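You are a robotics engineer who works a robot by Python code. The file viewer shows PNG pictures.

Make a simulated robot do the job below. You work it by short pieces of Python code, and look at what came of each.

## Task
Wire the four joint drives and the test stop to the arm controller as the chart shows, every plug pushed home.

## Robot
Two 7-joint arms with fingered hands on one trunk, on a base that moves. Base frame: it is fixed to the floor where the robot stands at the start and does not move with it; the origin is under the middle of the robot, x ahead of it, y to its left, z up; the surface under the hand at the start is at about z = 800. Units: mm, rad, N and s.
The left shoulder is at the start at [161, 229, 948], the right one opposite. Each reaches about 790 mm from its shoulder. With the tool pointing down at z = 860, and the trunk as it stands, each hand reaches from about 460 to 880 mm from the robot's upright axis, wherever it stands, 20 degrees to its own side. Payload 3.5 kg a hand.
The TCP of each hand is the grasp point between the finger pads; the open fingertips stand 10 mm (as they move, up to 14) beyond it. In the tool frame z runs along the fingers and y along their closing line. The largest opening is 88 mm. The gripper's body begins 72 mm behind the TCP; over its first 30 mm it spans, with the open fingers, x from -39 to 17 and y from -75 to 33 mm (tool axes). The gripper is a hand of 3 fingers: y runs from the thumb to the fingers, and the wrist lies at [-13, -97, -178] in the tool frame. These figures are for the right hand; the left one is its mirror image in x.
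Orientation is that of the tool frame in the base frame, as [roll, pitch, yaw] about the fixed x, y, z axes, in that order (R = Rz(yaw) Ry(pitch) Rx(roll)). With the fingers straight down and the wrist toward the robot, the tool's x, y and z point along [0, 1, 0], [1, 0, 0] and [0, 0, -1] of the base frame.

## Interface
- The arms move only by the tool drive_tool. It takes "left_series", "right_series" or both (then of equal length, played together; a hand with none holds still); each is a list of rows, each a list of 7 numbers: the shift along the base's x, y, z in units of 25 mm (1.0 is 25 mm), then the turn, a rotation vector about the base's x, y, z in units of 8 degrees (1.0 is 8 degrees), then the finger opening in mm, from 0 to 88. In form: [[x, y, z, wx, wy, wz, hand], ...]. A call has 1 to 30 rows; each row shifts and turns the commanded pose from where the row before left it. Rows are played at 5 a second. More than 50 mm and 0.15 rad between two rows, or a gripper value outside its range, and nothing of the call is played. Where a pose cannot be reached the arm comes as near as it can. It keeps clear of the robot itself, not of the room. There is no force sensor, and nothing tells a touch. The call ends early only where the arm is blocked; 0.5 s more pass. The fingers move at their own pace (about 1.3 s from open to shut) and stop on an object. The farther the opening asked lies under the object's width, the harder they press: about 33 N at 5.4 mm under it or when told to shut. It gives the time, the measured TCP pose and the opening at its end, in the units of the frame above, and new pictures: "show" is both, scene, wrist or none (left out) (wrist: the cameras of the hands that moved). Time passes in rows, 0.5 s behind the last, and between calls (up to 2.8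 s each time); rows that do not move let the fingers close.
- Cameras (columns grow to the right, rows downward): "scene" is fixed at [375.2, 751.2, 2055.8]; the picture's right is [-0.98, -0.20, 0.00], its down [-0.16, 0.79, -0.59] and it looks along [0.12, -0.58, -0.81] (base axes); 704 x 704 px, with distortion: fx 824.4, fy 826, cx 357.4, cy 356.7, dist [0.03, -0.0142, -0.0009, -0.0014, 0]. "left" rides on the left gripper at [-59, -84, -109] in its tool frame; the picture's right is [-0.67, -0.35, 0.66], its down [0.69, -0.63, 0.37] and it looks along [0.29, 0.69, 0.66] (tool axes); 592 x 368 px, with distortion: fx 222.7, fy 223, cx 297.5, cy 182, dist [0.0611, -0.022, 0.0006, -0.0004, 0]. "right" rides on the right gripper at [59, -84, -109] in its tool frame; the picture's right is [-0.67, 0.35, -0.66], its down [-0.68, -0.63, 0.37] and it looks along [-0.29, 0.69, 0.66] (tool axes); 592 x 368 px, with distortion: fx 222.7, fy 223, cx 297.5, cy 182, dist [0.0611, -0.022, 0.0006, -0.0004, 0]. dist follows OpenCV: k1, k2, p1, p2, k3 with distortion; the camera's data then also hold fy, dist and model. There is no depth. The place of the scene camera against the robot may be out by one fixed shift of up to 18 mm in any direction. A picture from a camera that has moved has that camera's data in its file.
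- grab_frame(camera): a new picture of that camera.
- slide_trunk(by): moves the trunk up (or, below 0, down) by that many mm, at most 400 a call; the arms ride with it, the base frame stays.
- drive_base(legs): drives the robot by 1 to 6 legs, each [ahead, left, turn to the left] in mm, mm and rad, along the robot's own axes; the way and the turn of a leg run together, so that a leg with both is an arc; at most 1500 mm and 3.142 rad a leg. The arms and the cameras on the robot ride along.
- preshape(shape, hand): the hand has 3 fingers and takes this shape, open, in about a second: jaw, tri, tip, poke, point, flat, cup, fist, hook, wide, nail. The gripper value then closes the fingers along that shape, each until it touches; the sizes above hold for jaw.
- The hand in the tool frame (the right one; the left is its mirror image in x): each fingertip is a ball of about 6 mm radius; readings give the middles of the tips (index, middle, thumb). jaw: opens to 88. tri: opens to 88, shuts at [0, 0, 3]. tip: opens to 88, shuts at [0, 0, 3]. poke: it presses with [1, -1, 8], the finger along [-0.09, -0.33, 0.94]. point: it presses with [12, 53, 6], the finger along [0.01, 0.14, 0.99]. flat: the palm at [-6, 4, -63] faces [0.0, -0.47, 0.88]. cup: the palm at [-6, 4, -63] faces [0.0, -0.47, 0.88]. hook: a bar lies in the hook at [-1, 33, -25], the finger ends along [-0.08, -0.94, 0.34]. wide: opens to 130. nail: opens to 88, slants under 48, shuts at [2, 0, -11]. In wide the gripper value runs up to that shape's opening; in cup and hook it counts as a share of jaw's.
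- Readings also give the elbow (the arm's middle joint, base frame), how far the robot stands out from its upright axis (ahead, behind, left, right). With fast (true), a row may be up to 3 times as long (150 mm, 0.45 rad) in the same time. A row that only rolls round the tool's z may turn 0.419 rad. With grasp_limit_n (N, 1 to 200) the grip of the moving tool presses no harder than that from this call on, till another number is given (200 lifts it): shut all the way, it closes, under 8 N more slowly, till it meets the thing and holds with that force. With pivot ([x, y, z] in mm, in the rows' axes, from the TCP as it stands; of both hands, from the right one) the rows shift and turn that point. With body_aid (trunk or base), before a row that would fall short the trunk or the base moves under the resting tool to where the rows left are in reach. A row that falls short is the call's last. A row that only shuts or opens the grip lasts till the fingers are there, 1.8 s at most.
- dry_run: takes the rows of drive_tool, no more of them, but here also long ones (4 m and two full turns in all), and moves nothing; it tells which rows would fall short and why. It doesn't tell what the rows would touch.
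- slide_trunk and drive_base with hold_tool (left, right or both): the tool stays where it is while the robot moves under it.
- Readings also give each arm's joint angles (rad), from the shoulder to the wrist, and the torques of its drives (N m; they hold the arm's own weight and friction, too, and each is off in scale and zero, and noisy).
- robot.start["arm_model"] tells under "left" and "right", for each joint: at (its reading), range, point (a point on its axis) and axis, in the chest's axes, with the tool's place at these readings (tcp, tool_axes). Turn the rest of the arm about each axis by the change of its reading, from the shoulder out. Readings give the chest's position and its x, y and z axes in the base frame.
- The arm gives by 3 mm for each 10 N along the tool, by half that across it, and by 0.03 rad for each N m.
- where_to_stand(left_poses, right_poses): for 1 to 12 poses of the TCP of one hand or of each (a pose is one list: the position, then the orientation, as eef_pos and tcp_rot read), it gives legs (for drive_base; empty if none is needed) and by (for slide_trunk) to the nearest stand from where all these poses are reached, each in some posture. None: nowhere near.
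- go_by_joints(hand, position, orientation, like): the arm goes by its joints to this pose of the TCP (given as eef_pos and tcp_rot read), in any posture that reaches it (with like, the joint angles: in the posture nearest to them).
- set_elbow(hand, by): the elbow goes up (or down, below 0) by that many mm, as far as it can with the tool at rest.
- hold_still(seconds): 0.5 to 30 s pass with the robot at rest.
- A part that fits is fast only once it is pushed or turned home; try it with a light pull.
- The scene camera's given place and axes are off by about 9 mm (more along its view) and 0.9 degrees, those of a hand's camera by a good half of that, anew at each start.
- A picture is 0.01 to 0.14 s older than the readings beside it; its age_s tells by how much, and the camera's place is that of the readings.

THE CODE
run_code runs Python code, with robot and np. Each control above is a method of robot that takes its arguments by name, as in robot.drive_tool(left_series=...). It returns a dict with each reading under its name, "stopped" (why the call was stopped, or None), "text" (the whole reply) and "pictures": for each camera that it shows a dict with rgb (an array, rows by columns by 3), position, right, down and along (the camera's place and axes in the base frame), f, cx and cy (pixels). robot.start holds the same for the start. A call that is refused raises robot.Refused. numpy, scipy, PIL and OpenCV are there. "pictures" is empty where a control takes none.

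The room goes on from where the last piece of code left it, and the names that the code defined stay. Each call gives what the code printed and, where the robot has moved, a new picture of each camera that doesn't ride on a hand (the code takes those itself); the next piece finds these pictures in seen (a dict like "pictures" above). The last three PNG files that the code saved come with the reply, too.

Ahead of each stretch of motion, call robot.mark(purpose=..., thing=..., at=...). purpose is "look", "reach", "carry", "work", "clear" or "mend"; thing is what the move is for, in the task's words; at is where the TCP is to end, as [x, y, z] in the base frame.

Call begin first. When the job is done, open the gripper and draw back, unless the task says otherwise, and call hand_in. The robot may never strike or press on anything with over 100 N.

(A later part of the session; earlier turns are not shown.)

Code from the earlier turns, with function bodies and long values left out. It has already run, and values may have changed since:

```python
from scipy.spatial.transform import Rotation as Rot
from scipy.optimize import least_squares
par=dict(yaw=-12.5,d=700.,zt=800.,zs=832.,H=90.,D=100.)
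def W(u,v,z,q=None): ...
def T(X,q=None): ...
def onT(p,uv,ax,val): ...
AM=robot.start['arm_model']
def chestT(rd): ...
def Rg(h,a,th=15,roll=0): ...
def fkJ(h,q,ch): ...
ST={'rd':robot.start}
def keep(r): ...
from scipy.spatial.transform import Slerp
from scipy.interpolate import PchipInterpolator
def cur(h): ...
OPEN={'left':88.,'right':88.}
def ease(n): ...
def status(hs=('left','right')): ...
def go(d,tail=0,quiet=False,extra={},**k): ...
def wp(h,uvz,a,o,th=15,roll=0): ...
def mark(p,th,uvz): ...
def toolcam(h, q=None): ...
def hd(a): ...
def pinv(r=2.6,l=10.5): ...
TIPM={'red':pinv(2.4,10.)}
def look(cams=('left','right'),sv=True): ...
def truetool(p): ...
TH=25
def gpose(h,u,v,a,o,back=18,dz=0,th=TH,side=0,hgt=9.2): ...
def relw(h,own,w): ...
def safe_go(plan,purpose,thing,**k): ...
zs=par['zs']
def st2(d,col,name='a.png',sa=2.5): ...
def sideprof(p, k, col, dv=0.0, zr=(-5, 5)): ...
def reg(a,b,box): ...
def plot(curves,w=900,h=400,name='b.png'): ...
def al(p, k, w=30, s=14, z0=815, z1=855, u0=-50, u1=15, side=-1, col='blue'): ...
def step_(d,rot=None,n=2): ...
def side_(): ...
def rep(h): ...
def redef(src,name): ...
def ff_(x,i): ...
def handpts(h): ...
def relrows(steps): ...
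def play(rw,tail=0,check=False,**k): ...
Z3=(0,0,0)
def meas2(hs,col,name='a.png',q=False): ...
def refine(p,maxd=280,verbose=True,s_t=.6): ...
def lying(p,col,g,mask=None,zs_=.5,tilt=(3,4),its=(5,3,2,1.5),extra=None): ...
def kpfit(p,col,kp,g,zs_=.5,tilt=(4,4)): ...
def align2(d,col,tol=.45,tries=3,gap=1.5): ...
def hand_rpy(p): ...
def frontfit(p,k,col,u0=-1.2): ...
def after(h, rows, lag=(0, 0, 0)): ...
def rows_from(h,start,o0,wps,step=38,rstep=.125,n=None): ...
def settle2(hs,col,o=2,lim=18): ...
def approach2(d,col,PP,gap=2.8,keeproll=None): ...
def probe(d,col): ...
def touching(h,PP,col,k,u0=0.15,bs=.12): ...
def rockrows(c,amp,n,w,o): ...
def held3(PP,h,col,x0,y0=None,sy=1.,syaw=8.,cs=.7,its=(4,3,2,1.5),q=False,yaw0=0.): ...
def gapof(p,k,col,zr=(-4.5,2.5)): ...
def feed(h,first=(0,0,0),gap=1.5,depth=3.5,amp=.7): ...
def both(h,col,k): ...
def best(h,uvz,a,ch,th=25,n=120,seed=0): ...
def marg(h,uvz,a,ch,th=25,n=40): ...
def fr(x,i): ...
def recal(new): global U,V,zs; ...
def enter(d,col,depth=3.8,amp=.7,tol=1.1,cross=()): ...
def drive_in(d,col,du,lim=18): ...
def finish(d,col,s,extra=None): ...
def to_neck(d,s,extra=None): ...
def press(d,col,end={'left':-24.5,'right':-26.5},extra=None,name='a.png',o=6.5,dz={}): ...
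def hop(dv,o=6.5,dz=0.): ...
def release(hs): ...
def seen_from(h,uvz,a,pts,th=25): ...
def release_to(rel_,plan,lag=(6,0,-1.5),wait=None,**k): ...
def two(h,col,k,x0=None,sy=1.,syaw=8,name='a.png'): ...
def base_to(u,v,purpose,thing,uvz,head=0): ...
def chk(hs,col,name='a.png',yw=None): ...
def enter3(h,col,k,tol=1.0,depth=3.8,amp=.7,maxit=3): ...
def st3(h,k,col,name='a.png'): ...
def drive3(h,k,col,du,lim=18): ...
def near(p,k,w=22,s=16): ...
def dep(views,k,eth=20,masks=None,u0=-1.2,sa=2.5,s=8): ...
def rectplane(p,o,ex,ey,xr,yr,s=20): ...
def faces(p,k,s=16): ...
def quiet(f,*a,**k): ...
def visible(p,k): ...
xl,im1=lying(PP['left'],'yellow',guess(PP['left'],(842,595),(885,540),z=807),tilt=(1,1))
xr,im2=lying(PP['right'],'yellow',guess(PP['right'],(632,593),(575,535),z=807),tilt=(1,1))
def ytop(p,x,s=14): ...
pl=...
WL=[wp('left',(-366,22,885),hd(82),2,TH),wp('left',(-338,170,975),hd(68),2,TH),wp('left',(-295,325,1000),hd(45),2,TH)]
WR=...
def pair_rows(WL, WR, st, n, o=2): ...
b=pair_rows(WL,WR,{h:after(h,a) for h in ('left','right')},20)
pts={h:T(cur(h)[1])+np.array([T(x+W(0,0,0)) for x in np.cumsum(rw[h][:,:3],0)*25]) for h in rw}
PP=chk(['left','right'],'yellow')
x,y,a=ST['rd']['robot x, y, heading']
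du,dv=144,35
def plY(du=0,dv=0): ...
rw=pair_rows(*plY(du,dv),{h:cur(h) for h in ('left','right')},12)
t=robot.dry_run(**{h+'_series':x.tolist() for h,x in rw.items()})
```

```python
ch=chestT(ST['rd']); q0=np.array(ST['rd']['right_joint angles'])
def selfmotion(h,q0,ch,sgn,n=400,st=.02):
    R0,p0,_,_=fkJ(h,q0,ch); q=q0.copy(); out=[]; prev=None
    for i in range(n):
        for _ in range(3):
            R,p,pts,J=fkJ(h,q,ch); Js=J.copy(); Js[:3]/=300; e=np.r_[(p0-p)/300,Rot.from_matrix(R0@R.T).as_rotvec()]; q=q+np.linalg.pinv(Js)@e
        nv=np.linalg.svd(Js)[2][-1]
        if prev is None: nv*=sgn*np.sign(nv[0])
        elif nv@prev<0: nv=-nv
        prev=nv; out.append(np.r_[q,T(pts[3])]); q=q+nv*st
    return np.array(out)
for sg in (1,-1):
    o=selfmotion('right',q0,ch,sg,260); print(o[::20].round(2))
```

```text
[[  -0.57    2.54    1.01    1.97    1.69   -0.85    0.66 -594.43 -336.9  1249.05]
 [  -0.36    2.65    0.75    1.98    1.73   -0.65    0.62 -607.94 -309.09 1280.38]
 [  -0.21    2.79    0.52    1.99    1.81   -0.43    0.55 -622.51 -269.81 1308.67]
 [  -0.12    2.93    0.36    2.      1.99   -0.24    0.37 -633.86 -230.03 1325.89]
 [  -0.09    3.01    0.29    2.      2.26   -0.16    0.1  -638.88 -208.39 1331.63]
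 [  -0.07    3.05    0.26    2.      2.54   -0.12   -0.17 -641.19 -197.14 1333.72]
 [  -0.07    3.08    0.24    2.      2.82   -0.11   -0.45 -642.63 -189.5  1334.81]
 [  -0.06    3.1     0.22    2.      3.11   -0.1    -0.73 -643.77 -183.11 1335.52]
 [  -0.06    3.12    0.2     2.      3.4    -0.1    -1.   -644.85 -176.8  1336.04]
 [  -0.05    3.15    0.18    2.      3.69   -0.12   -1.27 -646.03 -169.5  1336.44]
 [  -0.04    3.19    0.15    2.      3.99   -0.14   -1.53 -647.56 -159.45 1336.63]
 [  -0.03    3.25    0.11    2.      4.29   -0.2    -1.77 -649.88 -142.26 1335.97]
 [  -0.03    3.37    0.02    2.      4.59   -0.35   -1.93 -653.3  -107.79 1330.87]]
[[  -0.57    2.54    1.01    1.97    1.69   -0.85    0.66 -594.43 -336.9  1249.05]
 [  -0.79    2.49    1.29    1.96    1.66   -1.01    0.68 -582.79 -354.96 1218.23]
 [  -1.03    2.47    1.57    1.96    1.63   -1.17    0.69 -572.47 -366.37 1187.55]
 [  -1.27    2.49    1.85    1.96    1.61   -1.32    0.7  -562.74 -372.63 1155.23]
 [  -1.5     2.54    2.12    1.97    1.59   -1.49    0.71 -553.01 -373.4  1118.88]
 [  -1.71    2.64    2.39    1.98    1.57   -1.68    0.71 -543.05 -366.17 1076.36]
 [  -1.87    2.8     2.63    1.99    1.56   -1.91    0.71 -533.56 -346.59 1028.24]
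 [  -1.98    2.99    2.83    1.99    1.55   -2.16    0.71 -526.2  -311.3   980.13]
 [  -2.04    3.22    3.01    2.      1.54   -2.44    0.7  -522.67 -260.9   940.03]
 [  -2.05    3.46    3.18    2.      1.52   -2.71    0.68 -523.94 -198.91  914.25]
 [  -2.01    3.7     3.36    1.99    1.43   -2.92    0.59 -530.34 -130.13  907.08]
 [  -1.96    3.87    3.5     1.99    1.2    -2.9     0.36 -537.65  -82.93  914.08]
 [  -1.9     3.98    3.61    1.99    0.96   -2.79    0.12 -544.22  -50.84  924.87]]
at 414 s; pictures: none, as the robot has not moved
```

```python
def ik(h,Rt_,pt_,q,ch,n=60):
    q=np.array(q,float)
    for _ in range(n):
        R,p,pts,J=fkJ(h,q,ch); Js=J.copy(); Js[:3]/=200; Js[3:]/=200; e=np.r_[(pt_-p)/200,Rot.from_matrix(Rt_@R.T).as_rotvec()]; dq=Js.T@np.linalg.solve(Js@Js.T+1e-4*np.eye(6),e); q=q+dq*min(1,.3/np.abs(dq).max())
    return q,np.linalg.norm(e)
tl=T(cur('left')[1]); cands=[]
for uvz,a in [((-295,-105,1000),-45),((-280,-50,1000),-25),((-270,-30,1020),-15),((-280,-50,960),-20)]:
    for seed in ([1.46,1.26,-.81,1.97,1.6,-1.68,.83],[1.9,1.2,-1.3,1.9,1.6,-1.2,.6],[1.1,1.4,-.3,1.9,1.6,-2,.6],[2.3,1.3,-1.9,1.9,1.6,-.9,.6]):
        q1,e=ik('right',Rg('right',hd(a),TH),W(*uvz),seed,ch); P=[]; A=[]; EL=[]
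        for s_ in np.linspace(0,1,21):
            R,p,pts,_=fkJ('right',q0+(q1-q0)*s_,ch); P.append(T(p)); EL.append(T(pts[3])); A.append(np.degrees((Rot.from_matrix(R)*Rot.from_matrix(cur('right')[0]).inv()).magnitude()))
        P=np.array(P); line=P[0]+np.outer(np.linspace(0,1,21),P[-1]-P[0]); dev=P-line; i=np.linalg.norm(dev,axis=1).argmax()
        print(uvz,a,q1.round(2),round(e,3),'dev',dev[i].round(0),'zmin',P[:,2].min().round(0),'sep max',np.linalg.norm(P-tl,axis=1).max().round(0),'turn',round(max(A)),'elbow',EL[-1].round(0),'el vmin',np.array(EL)[:,1].min().round(0))
```

```text
(-295, -105, 1000) -45 [ 1.5   1.19 -0.81  2.09  1.64 -1.67  0.8 ] 0.0 dev [ -23. -239.   59.] zmin 995.0 sep max 671.0 turn 32 elbow [-519. -381. 1086.] el vmin -465.0
(-295, -105, 1000) -45 [ 1.91  1.33 -1.35  2.1   1.6  -1.31  0.79] 0.0 dev [ -15. -233.   59.] zmin 998.0 sep max 664.0 turn 32 elbow [-541. -383. 1166.] el vmin -460.0
(-295, -105, 1000) -45 [ 1.28  0.97 -0.48  2.08  1.67 -2.02  0.83] 0.0 dev [ -32. -256.   53.] zmin 984.0 sep max 688.0 turn 34 elbow [-501. -355. 1015.] el vmin -470.0
(-295, -105, 1000) -45 [ 2.36  1.32 -1.92  2.1   1.56 -0.99  0.78] 0.0 dev [  -9. -232.   62.] zmin 993.0 sep max 663.0 turn 35 elbow [-562. -362. 1235.] el vmin -458.0
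(-280, -50, 1000) -25 [ 1.48  1.05 -0.76  1.96  1.69 -1.52  0.38] 0.0 dev [ -17. -271.   61.] zmin 993.0 sep max 678.0 turn 27 elbow [-495. -354. 1066.] el vmin -467.0
(-280, -50, 1000) -25 [ 1.85  1.22 -1.28  1.97  1.7  -1.13  0.33] 0.0 dev [  -9. -257.   62.] zmin 1000.0 sep max 664.0 turn 27 elbow [-516. -363. 1152.] el vmin -462.0
(-280, -50, 1000) -25 [ 1.29  0.81 -0.44  1.95  1.69 -1.9   0.42] 0.0 dev [ -29. -293.   54.] zmin 979.0 sep max 700.0 turn 29 elbow [-481. -317.  995.] el vmin -471.0
(-280, -50, 1000) -25 [ 2.28  1.22 -1.83  1.97  1.72 -0.78  0.27] 0.0 dev [  -4. -249.   65.] zmin 998.0 sep max 659.0 turn 30 elbow [-537. -343. 1225.] el vmin -460.0
(-270, -30, 1020) -15 [ 1.53  0.99 -0.74  1.84  1.82 -1.51  0.14] 0.0 dev [ -17. -287.   62.] zmin 1004.0 sep max 686.0 turn 30 elbow [-483. -337. 1069.] el vmin -468.0
(-270, -30, 1020) -15 [ 1.86  1.16 -1.23  1.85  1.88 -1.11  0.04] 0.0 dev [  -8. -270.   62.] zmin 1004.0 sep max 669.0 turn 30 elbow [-505. -350. 1152.] el vmin -462.0
(-270, -30, 1020) -15 [ 1.36  0.76 -0.42  1.83  1.79 -1.88  0.22] 0.0 dev [ -28. -310.   57.] zmin 993.0 sep max 708.0 turn 30 elbow [-469. -299. 1004.] el vmin -472.0
(-270, -30, 1020) -15 [ 2.24  1.19 -1.75  1.85  1.99 -0.78 -0.1 ] 0.0 dev [  -5. -259.   64.] zmin 1004.0 sep max 662.0 turn 30 elbow [-527. -335. 1222.] el vmin -460.0
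(-280, -50, 960) -20 [ 1.38  1.05 -0.76  1.97  1.63 -1.41  0.23] 0.0 dev [ -16. -273.   63.] zmin 958.0 sep max 679.0 turn 25 elbow [-502. -361. 1041.] el vmin -468.0
(-280, -50, 960) -20 [ 1.75  1.22 -1.28  1.98  1.63 -1.02  0.21] 0.0 dev [  -7. -259.   64.] zmin 960.0 sep max 665.0 turn 25 elbow [-515. -369. 1130.] el vmin -463.0
(-280, -50, 960) -20 [ 1.18  0.8  -0.43  1.96  1.63 -1.78  0.25] 0.0 dev [ -27. -296.   57.] zmin 946.0 sep max 701.0 turn 26 elbow [-495. -324.  966.] el vmin -473.0
(-280, -50, 960) -20 [ 2.18  1.22 -1.84  1.98  1.63 -0.67  0.18] 0.0 dev [  -2. -252.   67.] zmin 960.0 sep max 660.0 turn 28 elbow [-528. -348. 1207.] el vmin -461.0
at 414 s; pictures: none, as the robot has not moved
```

```python
def camat(h,uvz,a):
    R=Rg(h,hd(a),TH); t=W(*uvz); tc=toolcam(h); q=dict(tc); q['position']=t+R@tc['position']
    for k in ('right','down','along'): q[k]=R@tc[k]
    return q
def rayof(q,px):
    X=onT(q,np.array(px)/2.5,1,1000.); return T(q['position']),X-T(q['position'])
def tri(rs):
    A=np.zeros((3,3)); b=np.zeros(3)
    for o,d in rs: d=d/np.linalg.norm(d); M=np.eye(3)-np.outer(d,d); A+=M; b+=M@o
    return np.linalg.solve(A,b)
c1=camat('left',(-347.5,280.9,849.1),90); c2=camat('left',(-371,6.5,850.7),90)
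for nm,p1,p2 in (('block top corner',(457,688),(447,784)),('yellow handle top',(310,772),(332,860)),('red top',(277,820),(308,890))):
    print(nm,tri([rayof(c1,p1),rayof(c2,p2)]).round(0))
for uvz,a in [((-300,-150,1030),-45),((-300,-200,1030),-50),((-305,-250,1035),-55)]:
    for seed in ([1.7,1.3,-1.1,2.0,1.6,-1.5,.8],):
        q1,e=ik('right',Rg('right',hd(a),TH),W(*uvz),seed,ch); P=[]
        for s_ in np.linspace(0,1,21): P.append(T(fkJ('right',q0+(q1-q0)*s_,ch)[1]))
        P=np.array(P); d_=(P[-1]-P[0]); tt=np.clip((P-P[0])@d_/(d_@d_),0,1); dev=P-(P[0]+np.outer(tt,d_))
        print(uvz,q1.round(2),'dev',np.linalg.norm(dev,axis=1).max().round(0),'far',P[P[:,1].argmin()].round(0))
```

```text
Traceback (most recent call last):
  File "code235", line 11, in <module>
    c1=camat('left',(-347.5,280.9,849.1),90); c2=camat('left',(-371,6.5,850.7),90)
  File "code235", line 2, in camat
    R=Rg(h,hd(a),TH); t=W(*uvz); tc=toolcam(h); q=dict(tc); q['position']=t+R@tc['position']
                                    ~~~~~~~^^^
  File "code19", line 16, in toolcam
    p=dict(P[h]); p['position']=MG[h].copy(); p['right'],p['down'],p['along']=MR[h].T; return cal(p,h,q)
           ~^^^
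IndexError: only integers, slices (`:`), ellipsis (`...`), numpy.newaxis (`None`) and integer or boolean arrays are valid indices
at 414 s; pictures: none, as the robot has not moved
```

```python
import types,dis
P={c:dict(robot.start['pictures'][c],cam=c) for c in robot.start['pictures']}
def gl(code,acc):
    for i in dis.get_instructions(code):
        if i.opname=='LOAD_GLOBAL': acc.add(i.argval)
    for c in code.co_consts:
        if isinstance(c,types.CodeType): gl(c,acc)
    return acc
used={}
for n,f in list(globals().items()):
    if isinstance(f,types.FunctionType) and f.__globals__ is globals():
        for g in gl(f.__code__,set()):
            if g in globals() and not callable(globals()[g]) and not isinstance(globals()[g],types.ModuleType): used.setdefault(g,[]).append(n)
for g,fs in used.items(): print(g,type(globals()[g]).__name__,fs[:5])
print({k:v for k,v in toolcam('left').items() if k!='rgb'})
```

```text
par dict ['TF', 'W', 'T', 'cal', 'BA']
EZ ndarray ['W', 'onT', 'Rg', 'panel', 'plate']
SB dict ['pt', 'BA', 'plate', '_pt0', 'plate_edges']
TIPS list ['BA', 'BA2']
OBS list ['BA', 'BA2', 'recal']
SOCK list ['BA', 'panel_mark', '_pt0', 'plates', 'held']
BOX list ['BA', '_pt0', 'BA2']
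V ndarray ['onT', 'BA2', 'sideprof', 'faces']
U ndarray ['onT', 'sl', 'sr', 'touching', 'refine1']
AM dict ['fk', 'fkJ', 'best', 'sols', 'fkv']
robot Robot ['chest_at', 'snap', 'dry', 'go', 'mark']
rng Generator ['sols']
ST dict ['keep', 'snap', 'cur', 'status', 'f']
OPEN dict ['path', 'go', 'grip', 'rel', 'nudge']
MR dict ['fuse', 'toolcam']
MG dict ['fuse', 'toolcam']
P dict ['toolcam']
ETH list ['edges', 'frontfit', 'dep']
RD0 dict ['f', 'push', 'shove', 'state', 'st2']
vw2 list ['f2']
ZT float ['gpose', 'ontable', 'precheck', 'fb', 'ff_']
Y0 dict ['ytips', 'engaged', 'touching', 'meas2', 'enter']
DIM dict ['inhand', 'keypts', 'held', 'seated', 'ontable']
TIPM dict ['inhand', 'keypts', 'held', 'seated', 'ontable']
EB dict ['fit2']
BLUE tuple ['sockpoly']
IH dict ['check', 'settle_close', 'measure', 'approach', 'crossview']
TH int ['precheck', 'tipof', 'settle_close', 'measure', 'approach']
HG dict ['descend', 'settle_close']
BK dict ['descend', 'settle_close', 'settle2']
YAW0 dict ['measure']
vw list ['fb', 'fr']
ix list ['fb']
LOG list ['st2', 'align2', 'to_neck', 'press', 'enter']
SEQ list ['step_', 'side_']
d tuple ['ff_']
p ndarray ['ff_']
Z3 tuple ['align2', 'feed', 'to_neck', 'press', 'release']
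PRESS dict ['press']
zs float64 ['both', 'fr', 'two', 'enter3', 'near']
VIEWS list ['recal']
COL dict ['dep']
{'position': array([ -56.52,  -84.12, -103.96]), 'right': array([-0.67, -0.35,  0.65]), 'down': array([ 0.68, -0.63,  0.36]), 'along': array([0.29, 0.69, 0.66]), 'f': 222.7, 'cx': 297.5, 'cy': 182.0, 'fy': 223.0, 'dist': array([ 0.06, -0.02,  0.  , -0.  ,  0.  ]), 'model': 'radial', 'age_s': 0.028, 'cam': 'left'}
at 414 s; pictures: none, as the robot has not moved
```

```python
for h in ('left','right'): print(T(truetool(PP[h])[1]).round(1),T(cur(h)[1]).round(1))
def ana():
    c1=camat('left',(-347.5,280.9,849.1),90); c2=camat('left',(-371,6.5,850.7),90)
    for nm,p1,p2 in (('block top corner',(457,688),(447,784)),('yellow handle top',(310,772),(332,860)),('red top',(277,820),(308,890))):
        print(nm,tri([rayof(c1,p1),rayof(c2,p2)]).round(0))
    for uvz,a in [((-300,-150,1030),-45),((-300,-200,1030),-50),((-305,-250,1035),-55)]:
        q1,e=ik('right',Rg('right',hd(a),TH),W(*uvz),[1.7,1.3,-1.1,2.0,1.6,-1.5,.8],ch)
        Q=np.array([T(fkJ('right',q0+(q1-q0)*s_,ch)[1]) for s_ in np.linspace(0,1,21)]); d_=Q[-1]-Q[0]; tt=np.clip((Q-Q[0])@d_/(d_@d_),0,1); dv=Q-(Q[0]+np.outer(tt,d_))
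        print(uvz,q1.round(2),'dev',np.linalg.norm(dv,axis=1).max().round(0),'far',Q[Q[:,1].argmin()].round(0))
def rayof(q,px):
    X=onT(q,np.array(px)/2.5,1,1000.); return T(q['position']),X-T(q['position'])
def tri(rs):
    A=np.zeros((3,3)); b=np.zeros(3)
    for o,d in rs: d=d/np.linalg.norm(d); M=np.eye(3)-np.outer(d,d); A+=M; b+=M@o
    return np.linalg.solve(A,b)
ana()
```

```text
[-295.3  325.5 1001.4] [-294.7  324.7 1002. ]
[-296.7 -104.4 1001.8] [-296.6 -105.4 1001.9]
block top corner [-50. 825. 884.]
yellow handle top [-101.  843. 1003.]
red top [ -91.  945. 1035.]
(-300, -150, 1030) [ 1.7   1.43 -1.03  2.09  1.75 -1.43  0.64] dev 190.0 far [-321. -334. 1075.]
(-300, -200, 1030) [ 1.65  1.55 -1.01  2.08  1.76 -1.39  0.59] dev 150.0 far [-323. -341. 1074.]
(-305, -250, 1035) [ 1.62  1.68 -1.    2.07  1.79 -1.36  0.53] dev 113.0 far [-327. -350. 1076.]
at 414 s; pictures: none, as the robot has not moved
```

```python
mark('carry','yellow lead for the test stop',(-295,195,1035))
go({'left':[wp('left',(-295,195,1035),hd(48),2,TH)]},step=30)
q1,e=ik('right',Rg('right',hd(-45),TH),W(-300,-170,1030),[1.65,1.35,-1.0,2.05,1.7,-1.5,.7],chestT(ST['rd'])); print(q1.round(2))
eul=Rot.from_matrix(Rg('right',hd(-45),TH)).as_euler('xyz')
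mark('carry','yellow lead for the test stop',(-300,-170,1030))
try:
    r=keep(robot.go_by_joints(hand='right',position=[float(v) for v in W(-300,-170,1030)],orientation=[float(v) for v in eul],like=[float(v) for v in q1])); status()
    PP=chk(['left','right'],'yellow')
except robot.Refused as ex: print('refused',ex)
```

```text
left T [-295.2  194.7 1034.2] open 11.1 elbow [-502.  481. 1141.] q [ 1.78  1.16 -1.02  2.06  1.72 -1.7   0.96]
  err left [-0.2 -0.3 -0.8] [ 0.  -0.2 -0.4]
[ 1.61  1.47 -0.94  2.08  1.77 -1.43  0.57]
refused it found no way there; nothing moved
at 416 s; pictures: scene
```

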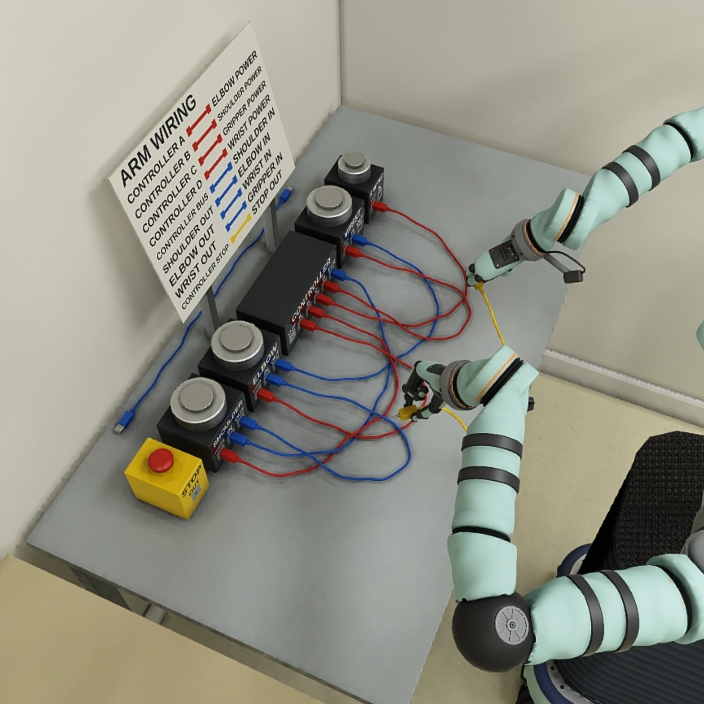

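```python
done=False
for uvz,a_ in [((-303,-220,1035),-50),((-308,-265,1045),-54),((-318,-315,1060),-58)]:
    q1,e=ik('right',Rg('right',hd(a_),TH),W(*uvz),[1.55,1.6,-.95,2.05,1.75,-1.4,.55],chestT(ST['rd'])); print(uvz,q1.round(2))
    eul=Rot.from_matrix(Rg('right',hd(a_),TH)).as_euler('xyz')
    mark('carry','yellow lead for the test stop',uvz)
    try:
        r=keep(robot.go_by_joints(hand='right',position=[float(v) for v in W(*uvz)],orientation=[float(v) for v in eul],like=[float(v) for v in q1])); status(); done=True; break
    except robot.Refused as ex: print('refused',ex)
if done: PP=chk(['left','right'],'yellow')
print(ST['rd']['right_tcp_rot'],Rot.from_matrix(cur('right')[0]).as_euler('xyz'))
```

```text
(-303, -220, 1035) [ 1.57  1.6  -0.92  2.07  1.8  -1.39  0.52]
refused it found no way there; nothing moved
(-308, -265, 1045) [ 1.55  1.71 -0.91  2.04  1.85 -1.36  0.45]
refused it found no way there; nothing moved
(-318, -315, 1060) [ 1.52  1.83 -0.9   1.99  1.92 -1.33  0.35]
refused it found no way there; nothing moved
[-3.14, 0.444, 2.125] [-3.14  0.44  2.12]
at 416 s; pictures: scene
```

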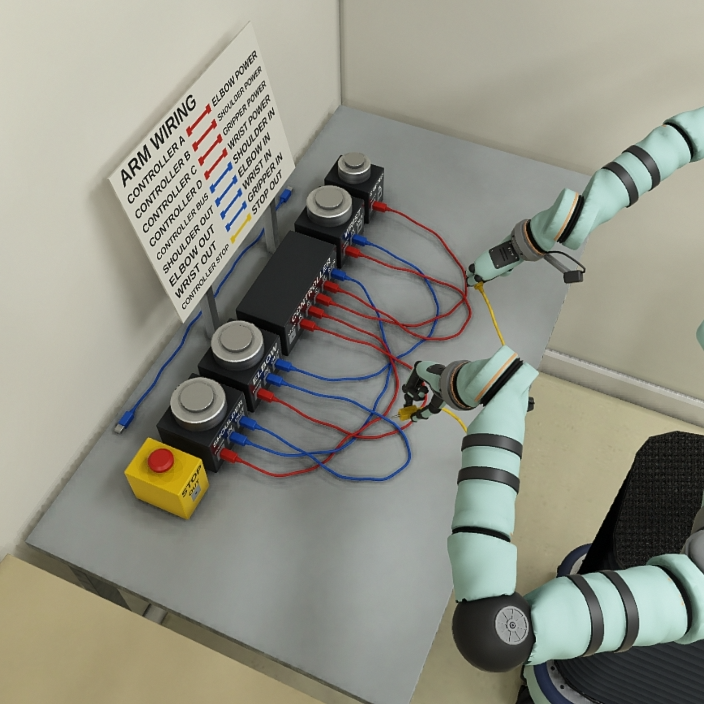

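```python
def rows_poly(h,wps,o=2,step=45):
    R,t=cur(h); out=[]
    for p_,R_,_ in wps:
        dr=Rot.from_matrix(R_@R.T).as_rotvec(); n=int(np.ceil(max(np.linalg.norm(p_-t)/step,np.linalg.norm(dr)/.14,1)))
        out+=[[*((p_-t)/25/n),*(np.degrees(dr)/8/n),o]]*n; R,t=R_,p_
    return np.array(out)
def search():
    res=[]
    end=wp('right',(-14-144,15-100,840),hd(0),2,TH)
    for u in (-330,-240):
        for v in (-330,-420,-520):
            for z in (900,1060):
                for a in (-75,-20):
                    rw=rows_poly('right',[wp('right',(u,v,z),hd(a),2,TH),end])
                    if len(rw)>30: rw=rows_poly('right',[wp('right',(u,v,z),hd(a),2,TH),end],step=70)
                    t=robot.dry_run(right_series=rw[:30].tolist())['text'].split('\n')[0]
                    print(u,v,z,a,len(rw),'OK' if 'every row' in t else t[t.find('('):][:70])
search()
```

```text
-330 -330 900 -75 16 (row 13: joint 1, 2 at its end (1 is at the shoulder); short by 22.0 m
-330 -330 900 -20 13 (row 11: joint 1, 2, 5 at its end (1 is at the shoulder); short by 38.
-330 -330 1060 -75 16 (row 13: joint 1, 2 at its end (1 is at the shoulder); short by 3.0 mm
-330 -330 1060 -20 15 (row 13: joint 1, 2 at its end (1 is at the shoulder); short by 42.0 m
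-330 -420 900 -75 18 (row 15: joint 1, 2 at its end (1 is at the shoulder); short by 11.0 m
-330 -420 900 -20 17 (row 11: joint 1, 5 at its end (1 is at the shoulder); short by 11.0 m
-330 -420 1060 -75 18 (row 16: joint 1, 2 at its end (1 is at the shoulder); short by 33.0 m
-330 -420 1060 -20 18 (row 15: joint 1, 2, 5 at its end (1 is at the shoulder); short by 5.0
-330 -520 900 -75 21 (row 18: joint 1, 2 at its end (1 is at the shoulder); short by 10.0 m
-330 -520 900 -20 21 (row 9: joint 1, 5 at its end (1 is at the shoulder); short by 33.0 mm
-330 -520 1060 -75 22 (row 20: joint 1, 2 at its end (1 is at the shoulder); short by 44.0 m
-330 -520 1060 -20 22 (row 10: joint 1, 5 at its end (1 is at the shoulder); short by 44.0 m
-240 -330 900 -75 16 (row 11: joint 1, 2 at its end (1 is at the shoulder); short by 4.0 mm
-240 -330 900 -20 12 (row 6: joint 1, 5 at its end (1 is at the shoulder); short by 4.0 mm 
-240 -330 1060 -75 16 (row 13: joint 1, 2 at its end (1 is at the shoulder); short by 34.0 m
-240 -330 1060 -20 14 (row 11: joint 1, 2 at its end (1 is at the shoulder); short by 29.0 m
-240 -420 900 -75 18 (row 14: joint 1, 2 at its end (1 is at the shoulder); short by 14.0 m
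-240 -420 900 -20 16 (row 7: joint 1, 5 at its end (1 is at the shoulder); short by 11.0 mm
-240 -420 1060 -75 18 (row 15: joint 1, 2 at its end (1 is at the shoulder); short by 22.0 m
-240 -420 1060 -20 18 (row 8: joint 1, 5 at its end (1 is at the shoulder); short by 7.0 mm 
-240 -520 900 -75 20 (row 17: joint 1, 2 at its end (1 is at the shoulder); short by 35.0 m
-240 -520 900 -20 20 (row 8: joint 1, 5 at its end (1 is at the shoulder); short by 32.0 mm
-240 -520 1060 -75 21 (row 18: joint 1, 2 at its end (1 is at the shoulder); short by 18.0 m
-240 -520 1060 -20 21 (row 9: joint 1, 5 at its end (1 is at the shoulder); short by 37.0 mm
at 416 s; pictures: scene
```

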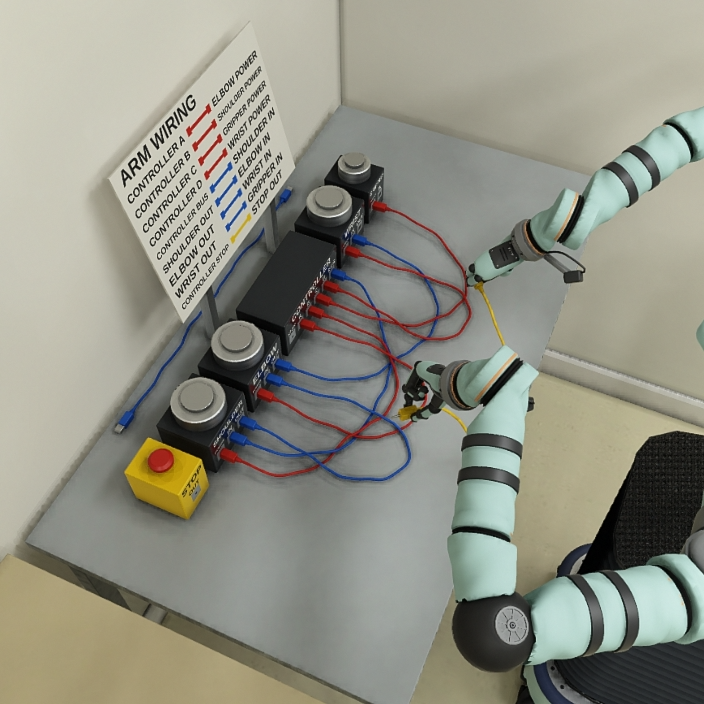

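```python
def ana2():
    ch=chestT(ST['rd']); m=AM['right']; q=np.array(ST['rd']['right_joint angles'])
    def ang13(q2):
        qq=q.copy(); qq[1]=q2; J=fkJ('right',qq,ch)[3]; return np.degrees(np.arccos(np.clip(J[3:,0]@J[3:,2]/200**2,-1,1)))
    g=np.arange(1.6,2.1,.002); q2s=g[np.argmin([ang13(x) for x in g])]; print('singular q2',q2s,ang13(q2s))
    for u,z,a in [(-320,1070,-58),(-320,1000,-58),(-320,950,-58),(-360,1000,-58),(-380,1000,-65),(-400,1000,-70),(-320,1000,-45),(-320,1000,-75),(-380,1050,-50)]:
        def res(x):
            qq=np.r_[0.,q2s,x[:5]]; R,p,_,_=fkJ('right',qq,ch); return np.r_[(p-W(u,x[5],z))/200,Rot.from_matrix(Rg('right',hd(a),TH)@R.T).as_rotvec()]
        s=least_squares(res,[.4,2.,1.8,-1.1,.5,-340]); print((u,z,a),'v',s.x[5].round(0),'q3+q1',s.x[:5].round(2),round(s.cost,6))
    return q2s
q2s=ana2()
```

```text
singular q2 1.8700000000000003 0.48623625236695567
(-320, 1070, -58) v -463.0 q3+q1 [ 0.53  1.52  2.17 -1.28 -0.24] 2e-06
(-320, 1000, -58) v -379.0 q3+q1 [ 0.39  1.87  1.87 -1.06  0.08] 0.0
(-320, 950, -58) v -381.0 q3+q1 [ 0.24  1.91  1.72 -0.88  0.09] 0.0
(-360, 1000, -58) v -298.0 q3+q1 [ 0.49  2.17  1.75 -1.19  0.47] 0.0
(-380, 1000, -65) v -288.0 q3+q1 [ 0.53  2.26  1.71 -1.34  0.74] 0.0
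(-400, 1000, -70) v -279.0 q3+q1 [ 0.57  2.35  1.73 -1.47  0.94] 0.0
(-320, 1000, -45) v -361.0 q3+q1 [ 0.38  1.84  2.07 -1.   -0.27] 0.0
(-320, 1000, -75) v -435.0 q3+q1 [ 0.37  1.79  1.73 -1.16  0.36] 0.0
(-380, 1050, -50) v -268.0 q3+q1 [ 0.69  2.17  1.99 -1.31  0.37] 0.0
at 416 s; pictures: none, as the robot has not moved
```

```python
pl={'right':[wp('right',(-362,-295,1000),hd(-58),2,TH)]}
r=safe_go(pl,'mend','yellow lead for the test stop',step=30)
qn=np.array(ST['rd']['right_joint angles']); chn=chestT(ST['rd'])
for sg in (1,-1):
    o_=selfmotion('right',qn,chn,sg,200); print(o_[::14].round(2))
```

```text
right T [-360.  -293.4  999.8] open 8.4 elbow [-714. -460. 1156.] q [-0.42  1.89  0.9   2.17  1.72 -1.17  0.5 ]
  err right [ 2.   1.6 -0.2] [-0.1  0.1  0.1]
[[  -0.42    1.89    0.9     2.17    1.72   -1.17    0.5  -714.16 -459.42 1157.7 ]
 [  -0.22    1.89    0.7     2.18    1.73   -1.18    0.5  -713.16 -460.62 1154.51]
 [  -0.02    1.87    0.52    2.19    1.74   -1.21    0.5  -711.52 -462.41 1149.31]
 [   0.19    1.83    0.34    2.21    1.75   -1.26    0.51 -708.1  -465.53 1138.47]
 [   0.37    1.73    0.21    2.22    1.76   -1.39    0.54 -698.96 -470.71 1111.42]
 [   0.48    1.58    0.19    2.23    1.78   -1.59    0.57 -682.8  -472.42 1070.56]
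 [   0.56    1.42    0.21    2.23    1.8    -1.8     0.62 -663.45 -466.55 1029.63]
 [   0.62    1.27    0.24    2.23    1.84   -2.01    0.67 -642.63 -453.59  992.49]
 [   0.67    1.13    0.28    2.24    1.89   -2.23    0.73 -621.73 -435.12  960.91]
 [   0.72    1.      0.32    2.24    1.96   -2.45    0.81 -602.36 -413.74  936.13]
 [   0.77    0.9     0.35    2.25    2.06   -2.66    0.91 -586.4  -393.17  918.81]
 [   0.79    0.83    0.38    2.25    2.18   -2.86    1.04 -575.52 -377.59  908.6 ]
 [   0.81    0.79    0.39    2.25    2.33   -3.04    1.18 -570.25 -369.54  904.11]
 [   0.81    0.79    0.39    2.25    2.49   -3.21    1.34 -569.79 -368.78  903.68]
 [   0.8     0.81    0.38    2.25    2.66   -3.36    1.51 -573.02 -373.69  906.28]]
[[  -0.42    1.89    0.9     2.17    1.72   -1.17    0.5  -714.16 -459.42 1157.7 ]
 [  -0.63    1.9     1.09    2.16    1.71   -1.16    0.49 -714.88 -458.53 1160.  ]
 [  -0.83    1.9     1.28    2.16    1.7    -1.15    0.49 -715.42 -457.84 1161.89]
 [  -1.03    1.9     1.47    2.16    1.69   -1.14    0.49 -715.85 -457.28 1163.59]
 [  -1.24    1.9     1.66    2.16    1.67   -1.14    0.49 -716.2  -456.8  1165.27]
 [  -1.44    1.9     1.86    2.16    1.66   -1.13    0.49 -716.5  -456.37 1167.04]
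 [  -1.64    1.9     2.05    2.16    1.64   -1.12    0.49 -716.77 -455.95 1169.06]
 [  -1.84    1.89    2.24    2.17    1.63   -1.12    0.49 -717.06 -455.47 1171.57]
 [  -2.05    1.89    2.43    2.18    1.62   -1.1     0.49 -717.44 -454.78 1175.01]
 [  -2.25    1.87    2.62    2.19    1.61   -1.08    0.49 -718.04 -453.51 1180.51]
 [  -2.46    1.83    2.8     2.21    1.6    -1.03    0.49 -719.23 -450.4  1191.6 ]
 [  -2.64    1.73    2.93    2.22    1.58   -0.91    0.49 -721.43 -440.23 1218.59]
 [  -2.76    1.58    2.95    2.23    1.56   -0.71    0.49 -721.95 -418.33 1258.79]
 [  -2.84    1.41    2.93    2.23    1.53   -0.51    0.5  -718.29 -388.24 1296.96]
 [  -2.9     1.24    2.89    2.23    1.46   -0.31    0.54 -710.52 -352.98 1328.51]]
at 419 s; pictures: scene
```

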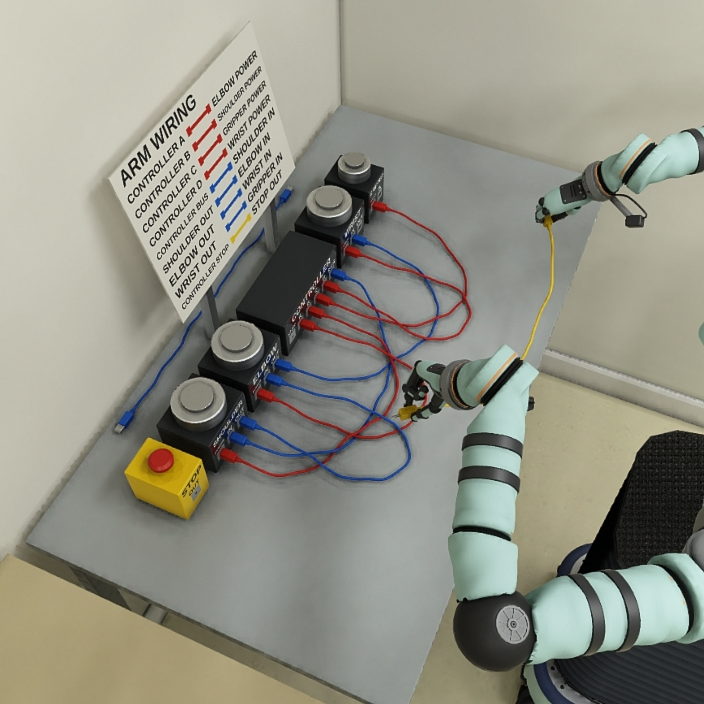

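```python
mark('mend','yellow lead for the test stop',(-362,-295,1000))
r=keep(robot.set_elbow(hand='right',by=-110)); status()
PP=chk(['left','right'],'yellow')
def testY(du,dv):
    WL,WR=plY(du,dv); WL=[wp('left',(-175-du,345-dv,1020),hd(35),2,TH)]+WL; WR=[wp('right',(-185-du,-90-dv,1005),hd(-40),2,TH)]+WR
    rw=pair_rows(WL,WR,{h:cur(h) for h in ('left','right')},18); print(robot.dry_run(**{h+'_series':x.tolist() for h,x in rw.items()})['text'])
testY(144,100)
```

```text
left T [-295.7  194.3 1035.6] open 11.2 elbow [-504.  479. 1139.] q [ 1.78  1.16 -1.02  2.06  1.72 -1.7   0.96]
right T [-362.  -293.4  999.5] open 8.4 elbow [-673. -471. 1055.] q [ 0.51  1.53  0.21  2.23  1.8  -1.67  0.59]
left 11.2 [[0.3, 10.5, 2.7], [7.1, -2.4, -48.7], [0.1, -11.1, 1.8]]
left held [18.37 -0.8  -2.58  2.76 -4.87 -3.6  -0.05] sd [0.69 1.1  1.05 1.78 2.71 2.66 0.08] res 0.11 44 | tip [-274.24  217.07 1033.7 ] rpy [ 2.5 -5.1 44. ]
right 8.4 [[0.0, 10.7, 2.7], [-6.5, -2.4, -48.8], [0.2, -10.2, 3.2]]
right held [18.58  1.95 -2.61 -1.89 -5.99  4.53 -0.22] sd [0.72 0.95 0.98 1.8  2.49 2.12 0.09] res 0.15 50 | tip [-342.45 -319.    998.08] rpy [ -2.   -5.9 -53.3]
every row is in reach
left fingertips at the last pose, as now bent (base frame): [[536.0, 129.0, 835.0], [524.0, 145.0, 885.0], [541.0, 151.0, 836.0]]
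right fingertips at the last pose, as now bent (base frame): [[461.0, -188.0, 835.0], [443.0, -196.0, 885.0], [456.0, -208.0, 835.0]]
at 421 s; pictures: scene, a.png
```

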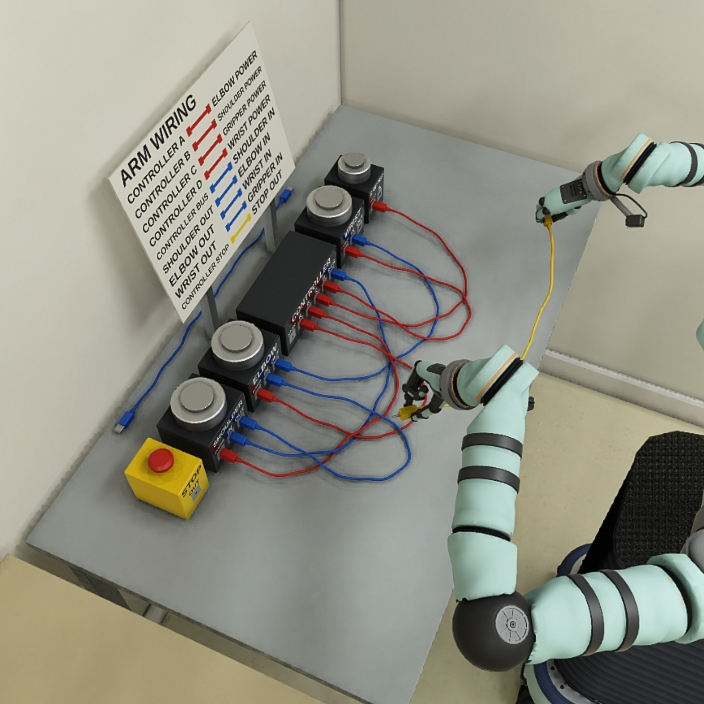

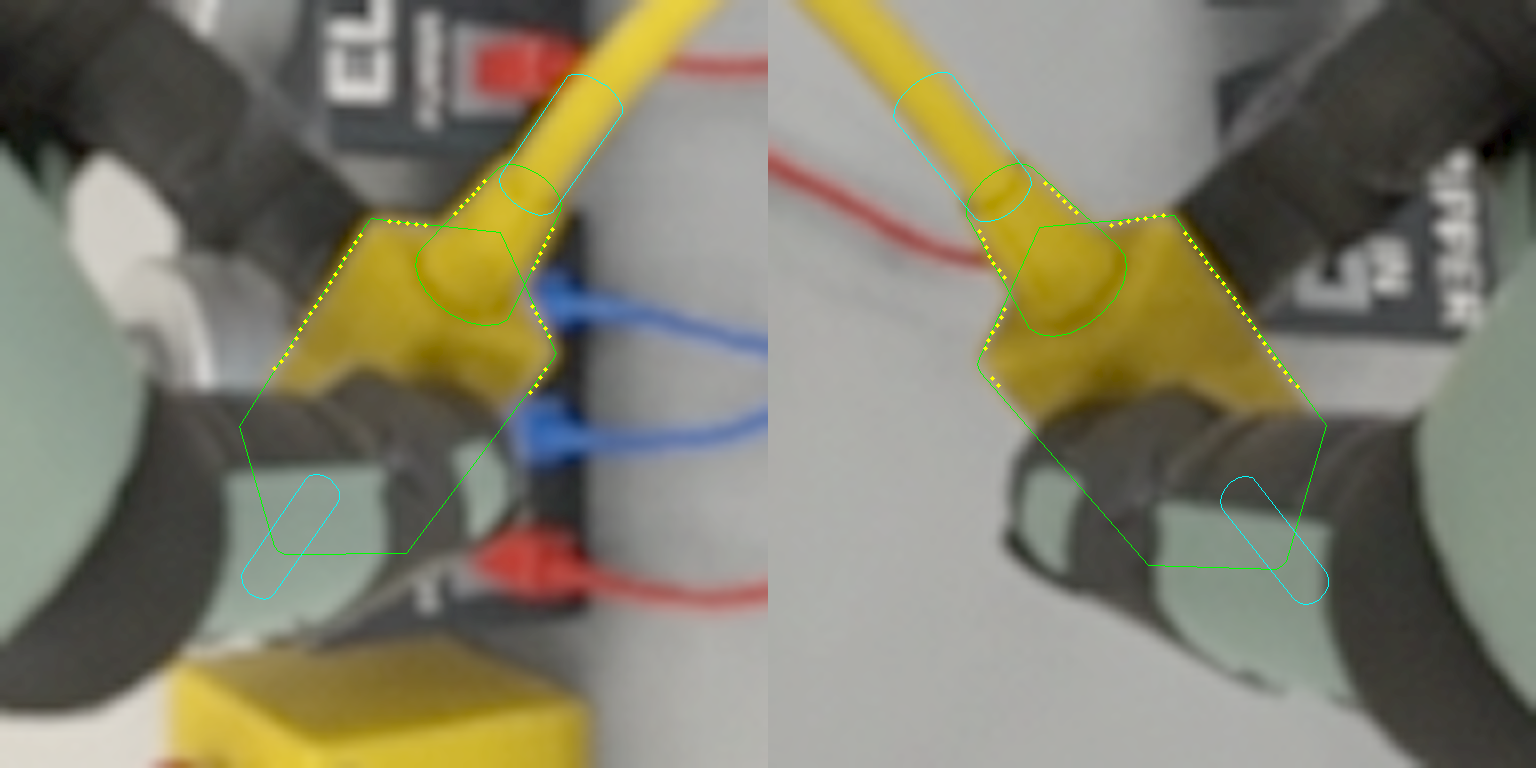

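```python
r=base_to(-697,140,'carry','yellow lead for the test stop',(-152,274,1035)); status()
WL,WR=plY(); WR=[wp('right',(-165,-105,1000),hd(-38),2,TH)]+WR; WL=[wp('left',(-148,335,1010),hd(34),2,TH)]+WL
WL[-1]=wp('left',(-52,par['v_STOP'],zs+3.5),hd(0),2,TH-4); WR[-1]=wp('right',(-52,par['v_CS'],zs+3.5),hd(0),2,TH-4)
rw=pair_rows(WL,WR,{h:cur(h) for h in ('left','right')},18)
mark('carry','yellow lead for the test stop',(-52,par['v_STOP'],zs+3.5))
r=play(rw,check=True); status()
PP=look()
```

```text
leg [142.1   79.11   0.01] base [-697.7  138.6    0. ] 0.24
left T [-154.5  277.5 1034.1] open 11.5 elbow [-363.  559. 1139.] q [ 1.78  1.16 -1.02  2.05  1.73 -1.7   0.96]
right T [-216.5 -210.3  999.6] open 8.4 elbow [-529. -391. 1060.] q [ 0.51  1.53  0.21  2.23  1.8  -1.67  0.59]
left T [-51.8 362.5 839.3] open 9.9 elbow [-371.  571.  995.] q [ 1.22  1.   -0.78  1.33  2.12 -1.27 -0.94]
right T [-52.2  13.2 838.6] open 8.4 elbow [-353. -216.  926.] q [ 1.11  0.66 -0.43  1.4   1.75 -1.54 -0.65]
at 429 s; pictures: scene, left.png, right.png
```

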